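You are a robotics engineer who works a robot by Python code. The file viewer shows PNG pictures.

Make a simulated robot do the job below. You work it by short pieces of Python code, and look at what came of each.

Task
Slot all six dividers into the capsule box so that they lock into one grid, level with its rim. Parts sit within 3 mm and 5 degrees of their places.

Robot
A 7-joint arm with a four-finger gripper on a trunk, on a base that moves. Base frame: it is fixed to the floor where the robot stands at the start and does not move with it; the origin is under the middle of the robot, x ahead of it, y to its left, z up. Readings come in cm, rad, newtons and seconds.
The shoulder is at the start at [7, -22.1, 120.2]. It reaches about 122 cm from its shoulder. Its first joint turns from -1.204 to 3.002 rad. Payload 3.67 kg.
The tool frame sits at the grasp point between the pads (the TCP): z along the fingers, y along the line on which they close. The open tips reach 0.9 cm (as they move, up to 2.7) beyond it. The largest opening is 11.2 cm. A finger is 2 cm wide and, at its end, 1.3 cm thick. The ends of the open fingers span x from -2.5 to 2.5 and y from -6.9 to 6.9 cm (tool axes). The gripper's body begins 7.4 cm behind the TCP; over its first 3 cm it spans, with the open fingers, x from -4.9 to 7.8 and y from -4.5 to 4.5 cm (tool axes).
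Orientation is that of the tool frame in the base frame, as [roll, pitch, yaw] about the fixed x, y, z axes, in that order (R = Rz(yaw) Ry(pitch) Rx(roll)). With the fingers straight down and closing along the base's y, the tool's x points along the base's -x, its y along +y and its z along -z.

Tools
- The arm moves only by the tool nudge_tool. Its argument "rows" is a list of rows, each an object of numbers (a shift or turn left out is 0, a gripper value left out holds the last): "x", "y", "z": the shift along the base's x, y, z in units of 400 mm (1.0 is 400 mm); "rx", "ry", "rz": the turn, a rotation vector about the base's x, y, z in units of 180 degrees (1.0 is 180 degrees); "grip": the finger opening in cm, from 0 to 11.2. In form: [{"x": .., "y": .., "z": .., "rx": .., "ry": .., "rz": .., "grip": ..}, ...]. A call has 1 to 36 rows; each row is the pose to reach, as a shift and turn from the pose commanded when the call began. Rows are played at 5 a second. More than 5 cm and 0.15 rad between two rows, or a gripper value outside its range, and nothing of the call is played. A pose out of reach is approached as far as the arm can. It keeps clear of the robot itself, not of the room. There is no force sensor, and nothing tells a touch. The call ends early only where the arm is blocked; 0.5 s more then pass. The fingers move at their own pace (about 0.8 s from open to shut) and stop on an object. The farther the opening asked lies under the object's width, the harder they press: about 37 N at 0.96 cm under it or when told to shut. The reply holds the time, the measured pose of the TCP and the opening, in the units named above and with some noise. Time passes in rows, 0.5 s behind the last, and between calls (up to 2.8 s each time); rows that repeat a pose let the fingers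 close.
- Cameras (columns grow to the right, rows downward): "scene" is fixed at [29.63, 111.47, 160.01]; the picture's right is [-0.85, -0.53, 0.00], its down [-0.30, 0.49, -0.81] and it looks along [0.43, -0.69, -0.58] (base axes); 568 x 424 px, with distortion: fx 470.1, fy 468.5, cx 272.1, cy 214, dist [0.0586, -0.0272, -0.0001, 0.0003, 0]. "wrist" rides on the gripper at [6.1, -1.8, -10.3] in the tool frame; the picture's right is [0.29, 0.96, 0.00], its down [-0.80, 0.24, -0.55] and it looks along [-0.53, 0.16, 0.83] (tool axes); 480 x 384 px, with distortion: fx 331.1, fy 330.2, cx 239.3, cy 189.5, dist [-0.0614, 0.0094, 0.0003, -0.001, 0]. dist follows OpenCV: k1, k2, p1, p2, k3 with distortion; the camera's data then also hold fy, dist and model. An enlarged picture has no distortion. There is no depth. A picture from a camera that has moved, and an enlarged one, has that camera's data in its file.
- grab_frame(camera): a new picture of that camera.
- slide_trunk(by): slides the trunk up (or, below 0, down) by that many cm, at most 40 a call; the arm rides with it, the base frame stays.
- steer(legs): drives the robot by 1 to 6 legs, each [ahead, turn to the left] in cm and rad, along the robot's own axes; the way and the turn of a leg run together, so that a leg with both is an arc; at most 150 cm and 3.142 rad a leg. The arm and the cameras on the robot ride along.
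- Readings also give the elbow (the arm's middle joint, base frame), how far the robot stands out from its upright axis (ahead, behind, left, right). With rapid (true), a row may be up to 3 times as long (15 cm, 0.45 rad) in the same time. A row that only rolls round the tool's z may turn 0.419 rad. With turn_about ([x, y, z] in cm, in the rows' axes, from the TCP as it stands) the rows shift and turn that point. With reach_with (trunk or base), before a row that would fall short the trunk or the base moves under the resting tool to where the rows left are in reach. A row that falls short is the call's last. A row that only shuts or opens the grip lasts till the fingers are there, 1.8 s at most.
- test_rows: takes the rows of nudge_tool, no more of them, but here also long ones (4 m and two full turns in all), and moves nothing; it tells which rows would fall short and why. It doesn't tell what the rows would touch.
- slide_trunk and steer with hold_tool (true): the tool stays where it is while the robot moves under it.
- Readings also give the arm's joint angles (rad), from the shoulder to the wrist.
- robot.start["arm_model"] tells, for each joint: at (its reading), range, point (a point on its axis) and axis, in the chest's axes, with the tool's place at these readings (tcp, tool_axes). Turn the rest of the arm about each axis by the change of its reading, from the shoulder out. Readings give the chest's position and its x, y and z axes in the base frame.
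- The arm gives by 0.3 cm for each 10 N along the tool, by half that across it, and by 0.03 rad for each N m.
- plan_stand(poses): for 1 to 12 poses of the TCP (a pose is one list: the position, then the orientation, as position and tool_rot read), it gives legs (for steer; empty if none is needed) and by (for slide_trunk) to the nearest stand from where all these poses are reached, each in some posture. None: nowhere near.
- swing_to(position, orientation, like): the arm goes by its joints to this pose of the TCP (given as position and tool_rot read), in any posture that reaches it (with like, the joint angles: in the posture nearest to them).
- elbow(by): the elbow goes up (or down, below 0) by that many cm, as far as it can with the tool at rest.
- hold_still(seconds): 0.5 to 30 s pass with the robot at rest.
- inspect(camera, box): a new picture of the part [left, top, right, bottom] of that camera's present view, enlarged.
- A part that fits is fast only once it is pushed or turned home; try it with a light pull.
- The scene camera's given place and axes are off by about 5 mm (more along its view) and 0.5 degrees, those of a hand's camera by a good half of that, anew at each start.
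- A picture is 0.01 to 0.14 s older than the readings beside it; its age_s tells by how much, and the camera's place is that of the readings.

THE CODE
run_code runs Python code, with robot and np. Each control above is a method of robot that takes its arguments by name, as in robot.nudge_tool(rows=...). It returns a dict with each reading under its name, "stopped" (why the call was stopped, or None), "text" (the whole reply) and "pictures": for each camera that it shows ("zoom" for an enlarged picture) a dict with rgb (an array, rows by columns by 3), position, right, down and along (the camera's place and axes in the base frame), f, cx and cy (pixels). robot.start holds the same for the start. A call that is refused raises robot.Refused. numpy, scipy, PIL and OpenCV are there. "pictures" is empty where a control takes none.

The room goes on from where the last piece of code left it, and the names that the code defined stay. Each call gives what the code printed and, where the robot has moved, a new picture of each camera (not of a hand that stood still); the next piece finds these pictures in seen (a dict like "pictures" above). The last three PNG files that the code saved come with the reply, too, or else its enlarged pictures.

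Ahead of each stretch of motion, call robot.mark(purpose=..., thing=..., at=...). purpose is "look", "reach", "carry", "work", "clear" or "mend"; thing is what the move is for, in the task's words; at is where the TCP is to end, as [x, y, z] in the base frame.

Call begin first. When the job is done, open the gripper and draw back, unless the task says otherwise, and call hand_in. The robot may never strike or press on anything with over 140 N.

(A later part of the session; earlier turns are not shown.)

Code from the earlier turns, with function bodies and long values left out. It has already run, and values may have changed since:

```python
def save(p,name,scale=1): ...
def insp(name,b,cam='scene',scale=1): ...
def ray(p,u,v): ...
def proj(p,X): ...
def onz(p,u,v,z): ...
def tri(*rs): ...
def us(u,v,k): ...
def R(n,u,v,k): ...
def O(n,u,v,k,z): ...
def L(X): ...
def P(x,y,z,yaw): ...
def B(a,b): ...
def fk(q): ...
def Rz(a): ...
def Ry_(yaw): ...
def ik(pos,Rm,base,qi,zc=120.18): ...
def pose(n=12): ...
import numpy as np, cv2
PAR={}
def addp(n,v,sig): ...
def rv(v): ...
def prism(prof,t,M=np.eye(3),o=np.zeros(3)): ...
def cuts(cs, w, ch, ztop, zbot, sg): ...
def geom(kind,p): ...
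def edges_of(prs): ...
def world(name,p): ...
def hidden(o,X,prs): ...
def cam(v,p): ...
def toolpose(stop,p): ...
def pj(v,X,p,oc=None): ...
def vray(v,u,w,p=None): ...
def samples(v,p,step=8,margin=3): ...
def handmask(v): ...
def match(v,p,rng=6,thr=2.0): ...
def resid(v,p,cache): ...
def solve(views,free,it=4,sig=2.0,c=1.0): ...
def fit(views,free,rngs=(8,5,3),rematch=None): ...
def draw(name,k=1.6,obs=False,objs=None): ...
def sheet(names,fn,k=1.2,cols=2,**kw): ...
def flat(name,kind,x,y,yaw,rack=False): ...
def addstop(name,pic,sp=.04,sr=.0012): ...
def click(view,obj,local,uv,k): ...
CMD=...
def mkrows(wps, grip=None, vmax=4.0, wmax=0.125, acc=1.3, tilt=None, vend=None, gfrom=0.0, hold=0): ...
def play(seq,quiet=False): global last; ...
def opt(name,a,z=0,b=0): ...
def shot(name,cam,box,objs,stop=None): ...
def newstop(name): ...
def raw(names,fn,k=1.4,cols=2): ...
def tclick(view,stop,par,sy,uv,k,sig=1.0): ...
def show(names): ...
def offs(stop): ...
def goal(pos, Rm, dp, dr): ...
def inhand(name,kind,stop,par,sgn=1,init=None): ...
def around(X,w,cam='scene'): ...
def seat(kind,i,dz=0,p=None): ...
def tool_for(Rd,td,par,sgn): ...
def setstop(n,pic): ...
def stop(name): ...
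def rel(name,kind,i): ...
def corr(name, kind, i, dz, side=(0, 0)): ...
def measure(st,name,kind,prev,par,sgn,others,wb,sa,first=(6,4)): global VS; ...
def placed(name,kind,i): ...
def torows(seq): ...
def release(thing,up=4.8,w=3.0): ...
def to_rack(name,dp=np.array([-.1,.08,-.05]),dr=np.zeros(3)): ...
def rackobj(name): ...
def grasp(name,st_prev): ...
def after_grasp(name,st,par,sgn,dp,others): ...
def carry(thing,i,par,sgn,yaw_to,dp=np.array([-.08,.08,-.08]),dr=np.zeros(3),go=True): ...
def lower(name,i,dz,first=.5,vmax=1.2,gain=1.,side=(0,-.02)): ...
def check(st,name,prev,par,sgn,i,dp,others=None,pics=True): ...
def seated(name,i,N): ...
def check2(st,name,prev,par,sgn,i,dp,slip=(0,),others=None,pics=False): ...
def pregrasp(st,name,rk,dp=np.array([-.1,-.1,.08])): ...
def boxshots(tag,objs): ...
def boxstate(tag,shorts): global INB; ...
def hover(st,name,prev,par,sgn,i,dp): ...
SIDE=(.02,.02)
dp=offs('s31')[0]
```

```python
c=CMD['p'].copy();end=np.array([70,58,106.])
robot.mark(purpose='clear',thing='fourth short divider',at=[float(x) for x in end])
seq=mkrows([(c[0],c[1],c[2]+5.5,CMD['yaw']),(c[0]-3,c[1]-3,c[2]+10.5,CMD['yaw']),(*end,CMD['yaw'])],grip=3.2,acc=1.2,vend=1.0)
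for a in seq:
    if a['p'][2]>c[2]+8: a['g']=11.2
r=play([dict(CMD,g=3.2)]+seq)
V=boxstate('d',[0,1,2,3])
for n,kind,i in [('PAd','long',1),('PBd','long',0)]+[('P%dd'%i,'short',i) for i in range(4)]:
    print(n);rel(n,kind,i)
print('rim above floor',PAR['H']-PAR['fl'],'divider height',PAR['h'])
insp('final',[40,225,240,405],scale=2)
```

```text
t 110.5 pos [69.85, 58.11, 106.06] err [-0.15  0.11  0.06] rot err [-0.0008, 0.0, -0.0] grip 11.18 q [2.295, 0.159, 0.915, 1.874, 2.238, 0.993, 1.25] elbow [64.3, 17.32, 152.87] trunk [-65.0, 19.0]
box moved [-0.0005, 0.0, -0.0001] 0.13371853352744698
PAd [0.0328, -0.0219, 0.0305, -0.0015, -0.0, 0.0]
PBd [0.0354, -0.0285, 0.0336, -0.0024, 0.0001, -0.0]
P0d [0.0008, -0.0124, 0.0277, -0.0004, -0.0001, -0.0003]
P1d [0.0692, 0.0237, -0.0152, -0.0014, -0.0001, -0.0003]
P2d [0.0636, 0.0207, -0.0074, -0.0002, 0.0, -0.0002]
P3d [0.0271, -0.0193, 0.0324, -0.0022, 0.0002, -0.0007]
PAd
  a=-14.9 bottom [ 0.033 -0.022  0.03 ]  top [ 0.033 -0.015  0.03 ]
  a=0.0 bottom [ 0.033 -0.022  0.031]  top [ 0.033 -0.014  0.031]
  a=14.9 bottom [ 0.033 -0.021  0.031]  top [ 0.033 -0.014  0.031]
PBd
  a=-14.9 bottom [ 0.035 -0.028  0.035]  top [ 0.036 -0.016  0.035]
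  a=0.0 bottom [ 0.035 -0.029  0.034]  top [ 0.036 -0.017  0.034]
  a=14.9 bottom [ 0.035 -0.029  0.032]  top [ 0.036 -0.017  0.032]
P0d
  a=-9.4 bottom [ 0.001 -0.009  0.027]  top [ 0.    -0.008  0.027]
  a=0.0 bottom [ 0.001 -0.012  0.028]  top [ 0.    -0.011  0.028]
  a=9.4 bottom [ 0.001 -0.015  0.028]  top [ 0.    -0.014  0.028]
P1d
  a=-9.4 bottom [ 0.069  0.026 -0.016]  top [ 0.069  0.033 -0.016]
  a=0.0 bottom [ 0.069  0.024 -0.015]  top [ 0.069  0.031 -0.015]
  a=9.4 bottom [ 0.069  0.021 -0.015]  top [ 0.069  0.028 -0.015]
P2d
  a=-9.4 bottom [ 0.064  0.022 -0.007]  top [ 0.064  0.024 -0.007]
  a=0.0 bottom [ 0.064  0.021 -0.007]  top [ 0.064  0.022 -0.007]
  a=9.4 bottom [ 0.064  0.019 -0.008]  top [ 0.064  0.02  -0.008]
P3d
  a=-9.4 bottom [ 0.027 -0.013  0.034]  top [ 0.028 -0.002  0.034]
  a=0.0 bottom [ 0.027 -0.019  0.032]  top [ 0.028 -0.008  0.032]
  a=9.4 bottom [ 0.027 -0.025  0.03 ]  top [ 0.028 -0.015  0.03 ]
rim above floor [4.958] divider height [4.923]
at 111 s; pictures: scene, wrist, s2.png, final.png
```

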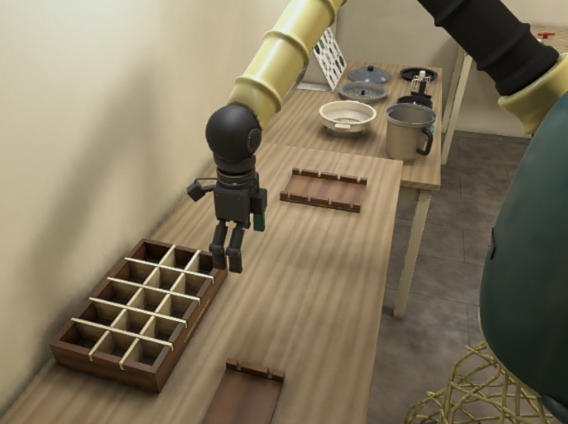

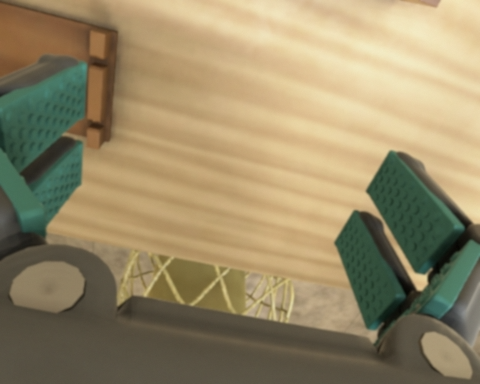

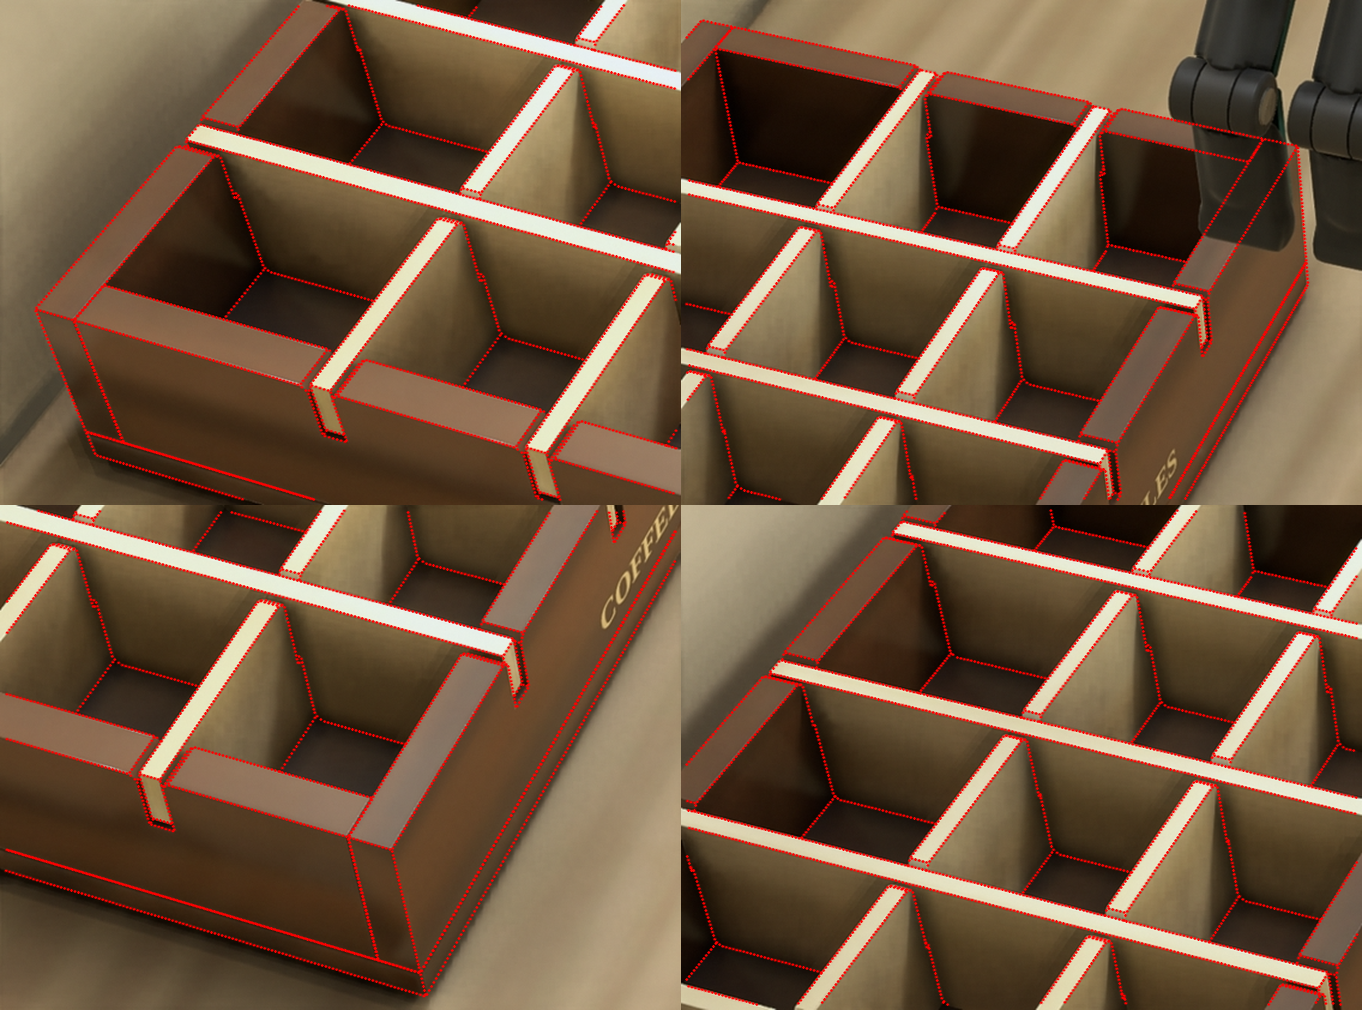

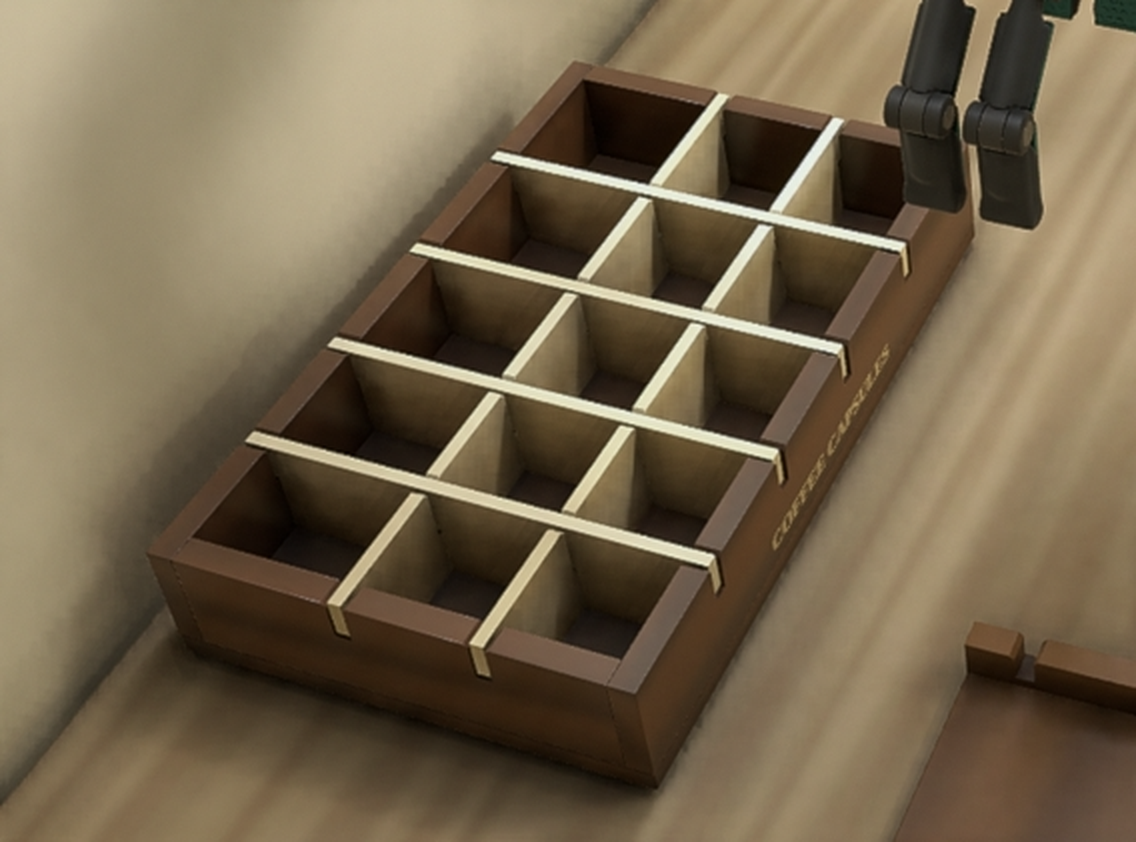

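Request:
hand_in()

```text
Handed in.
```

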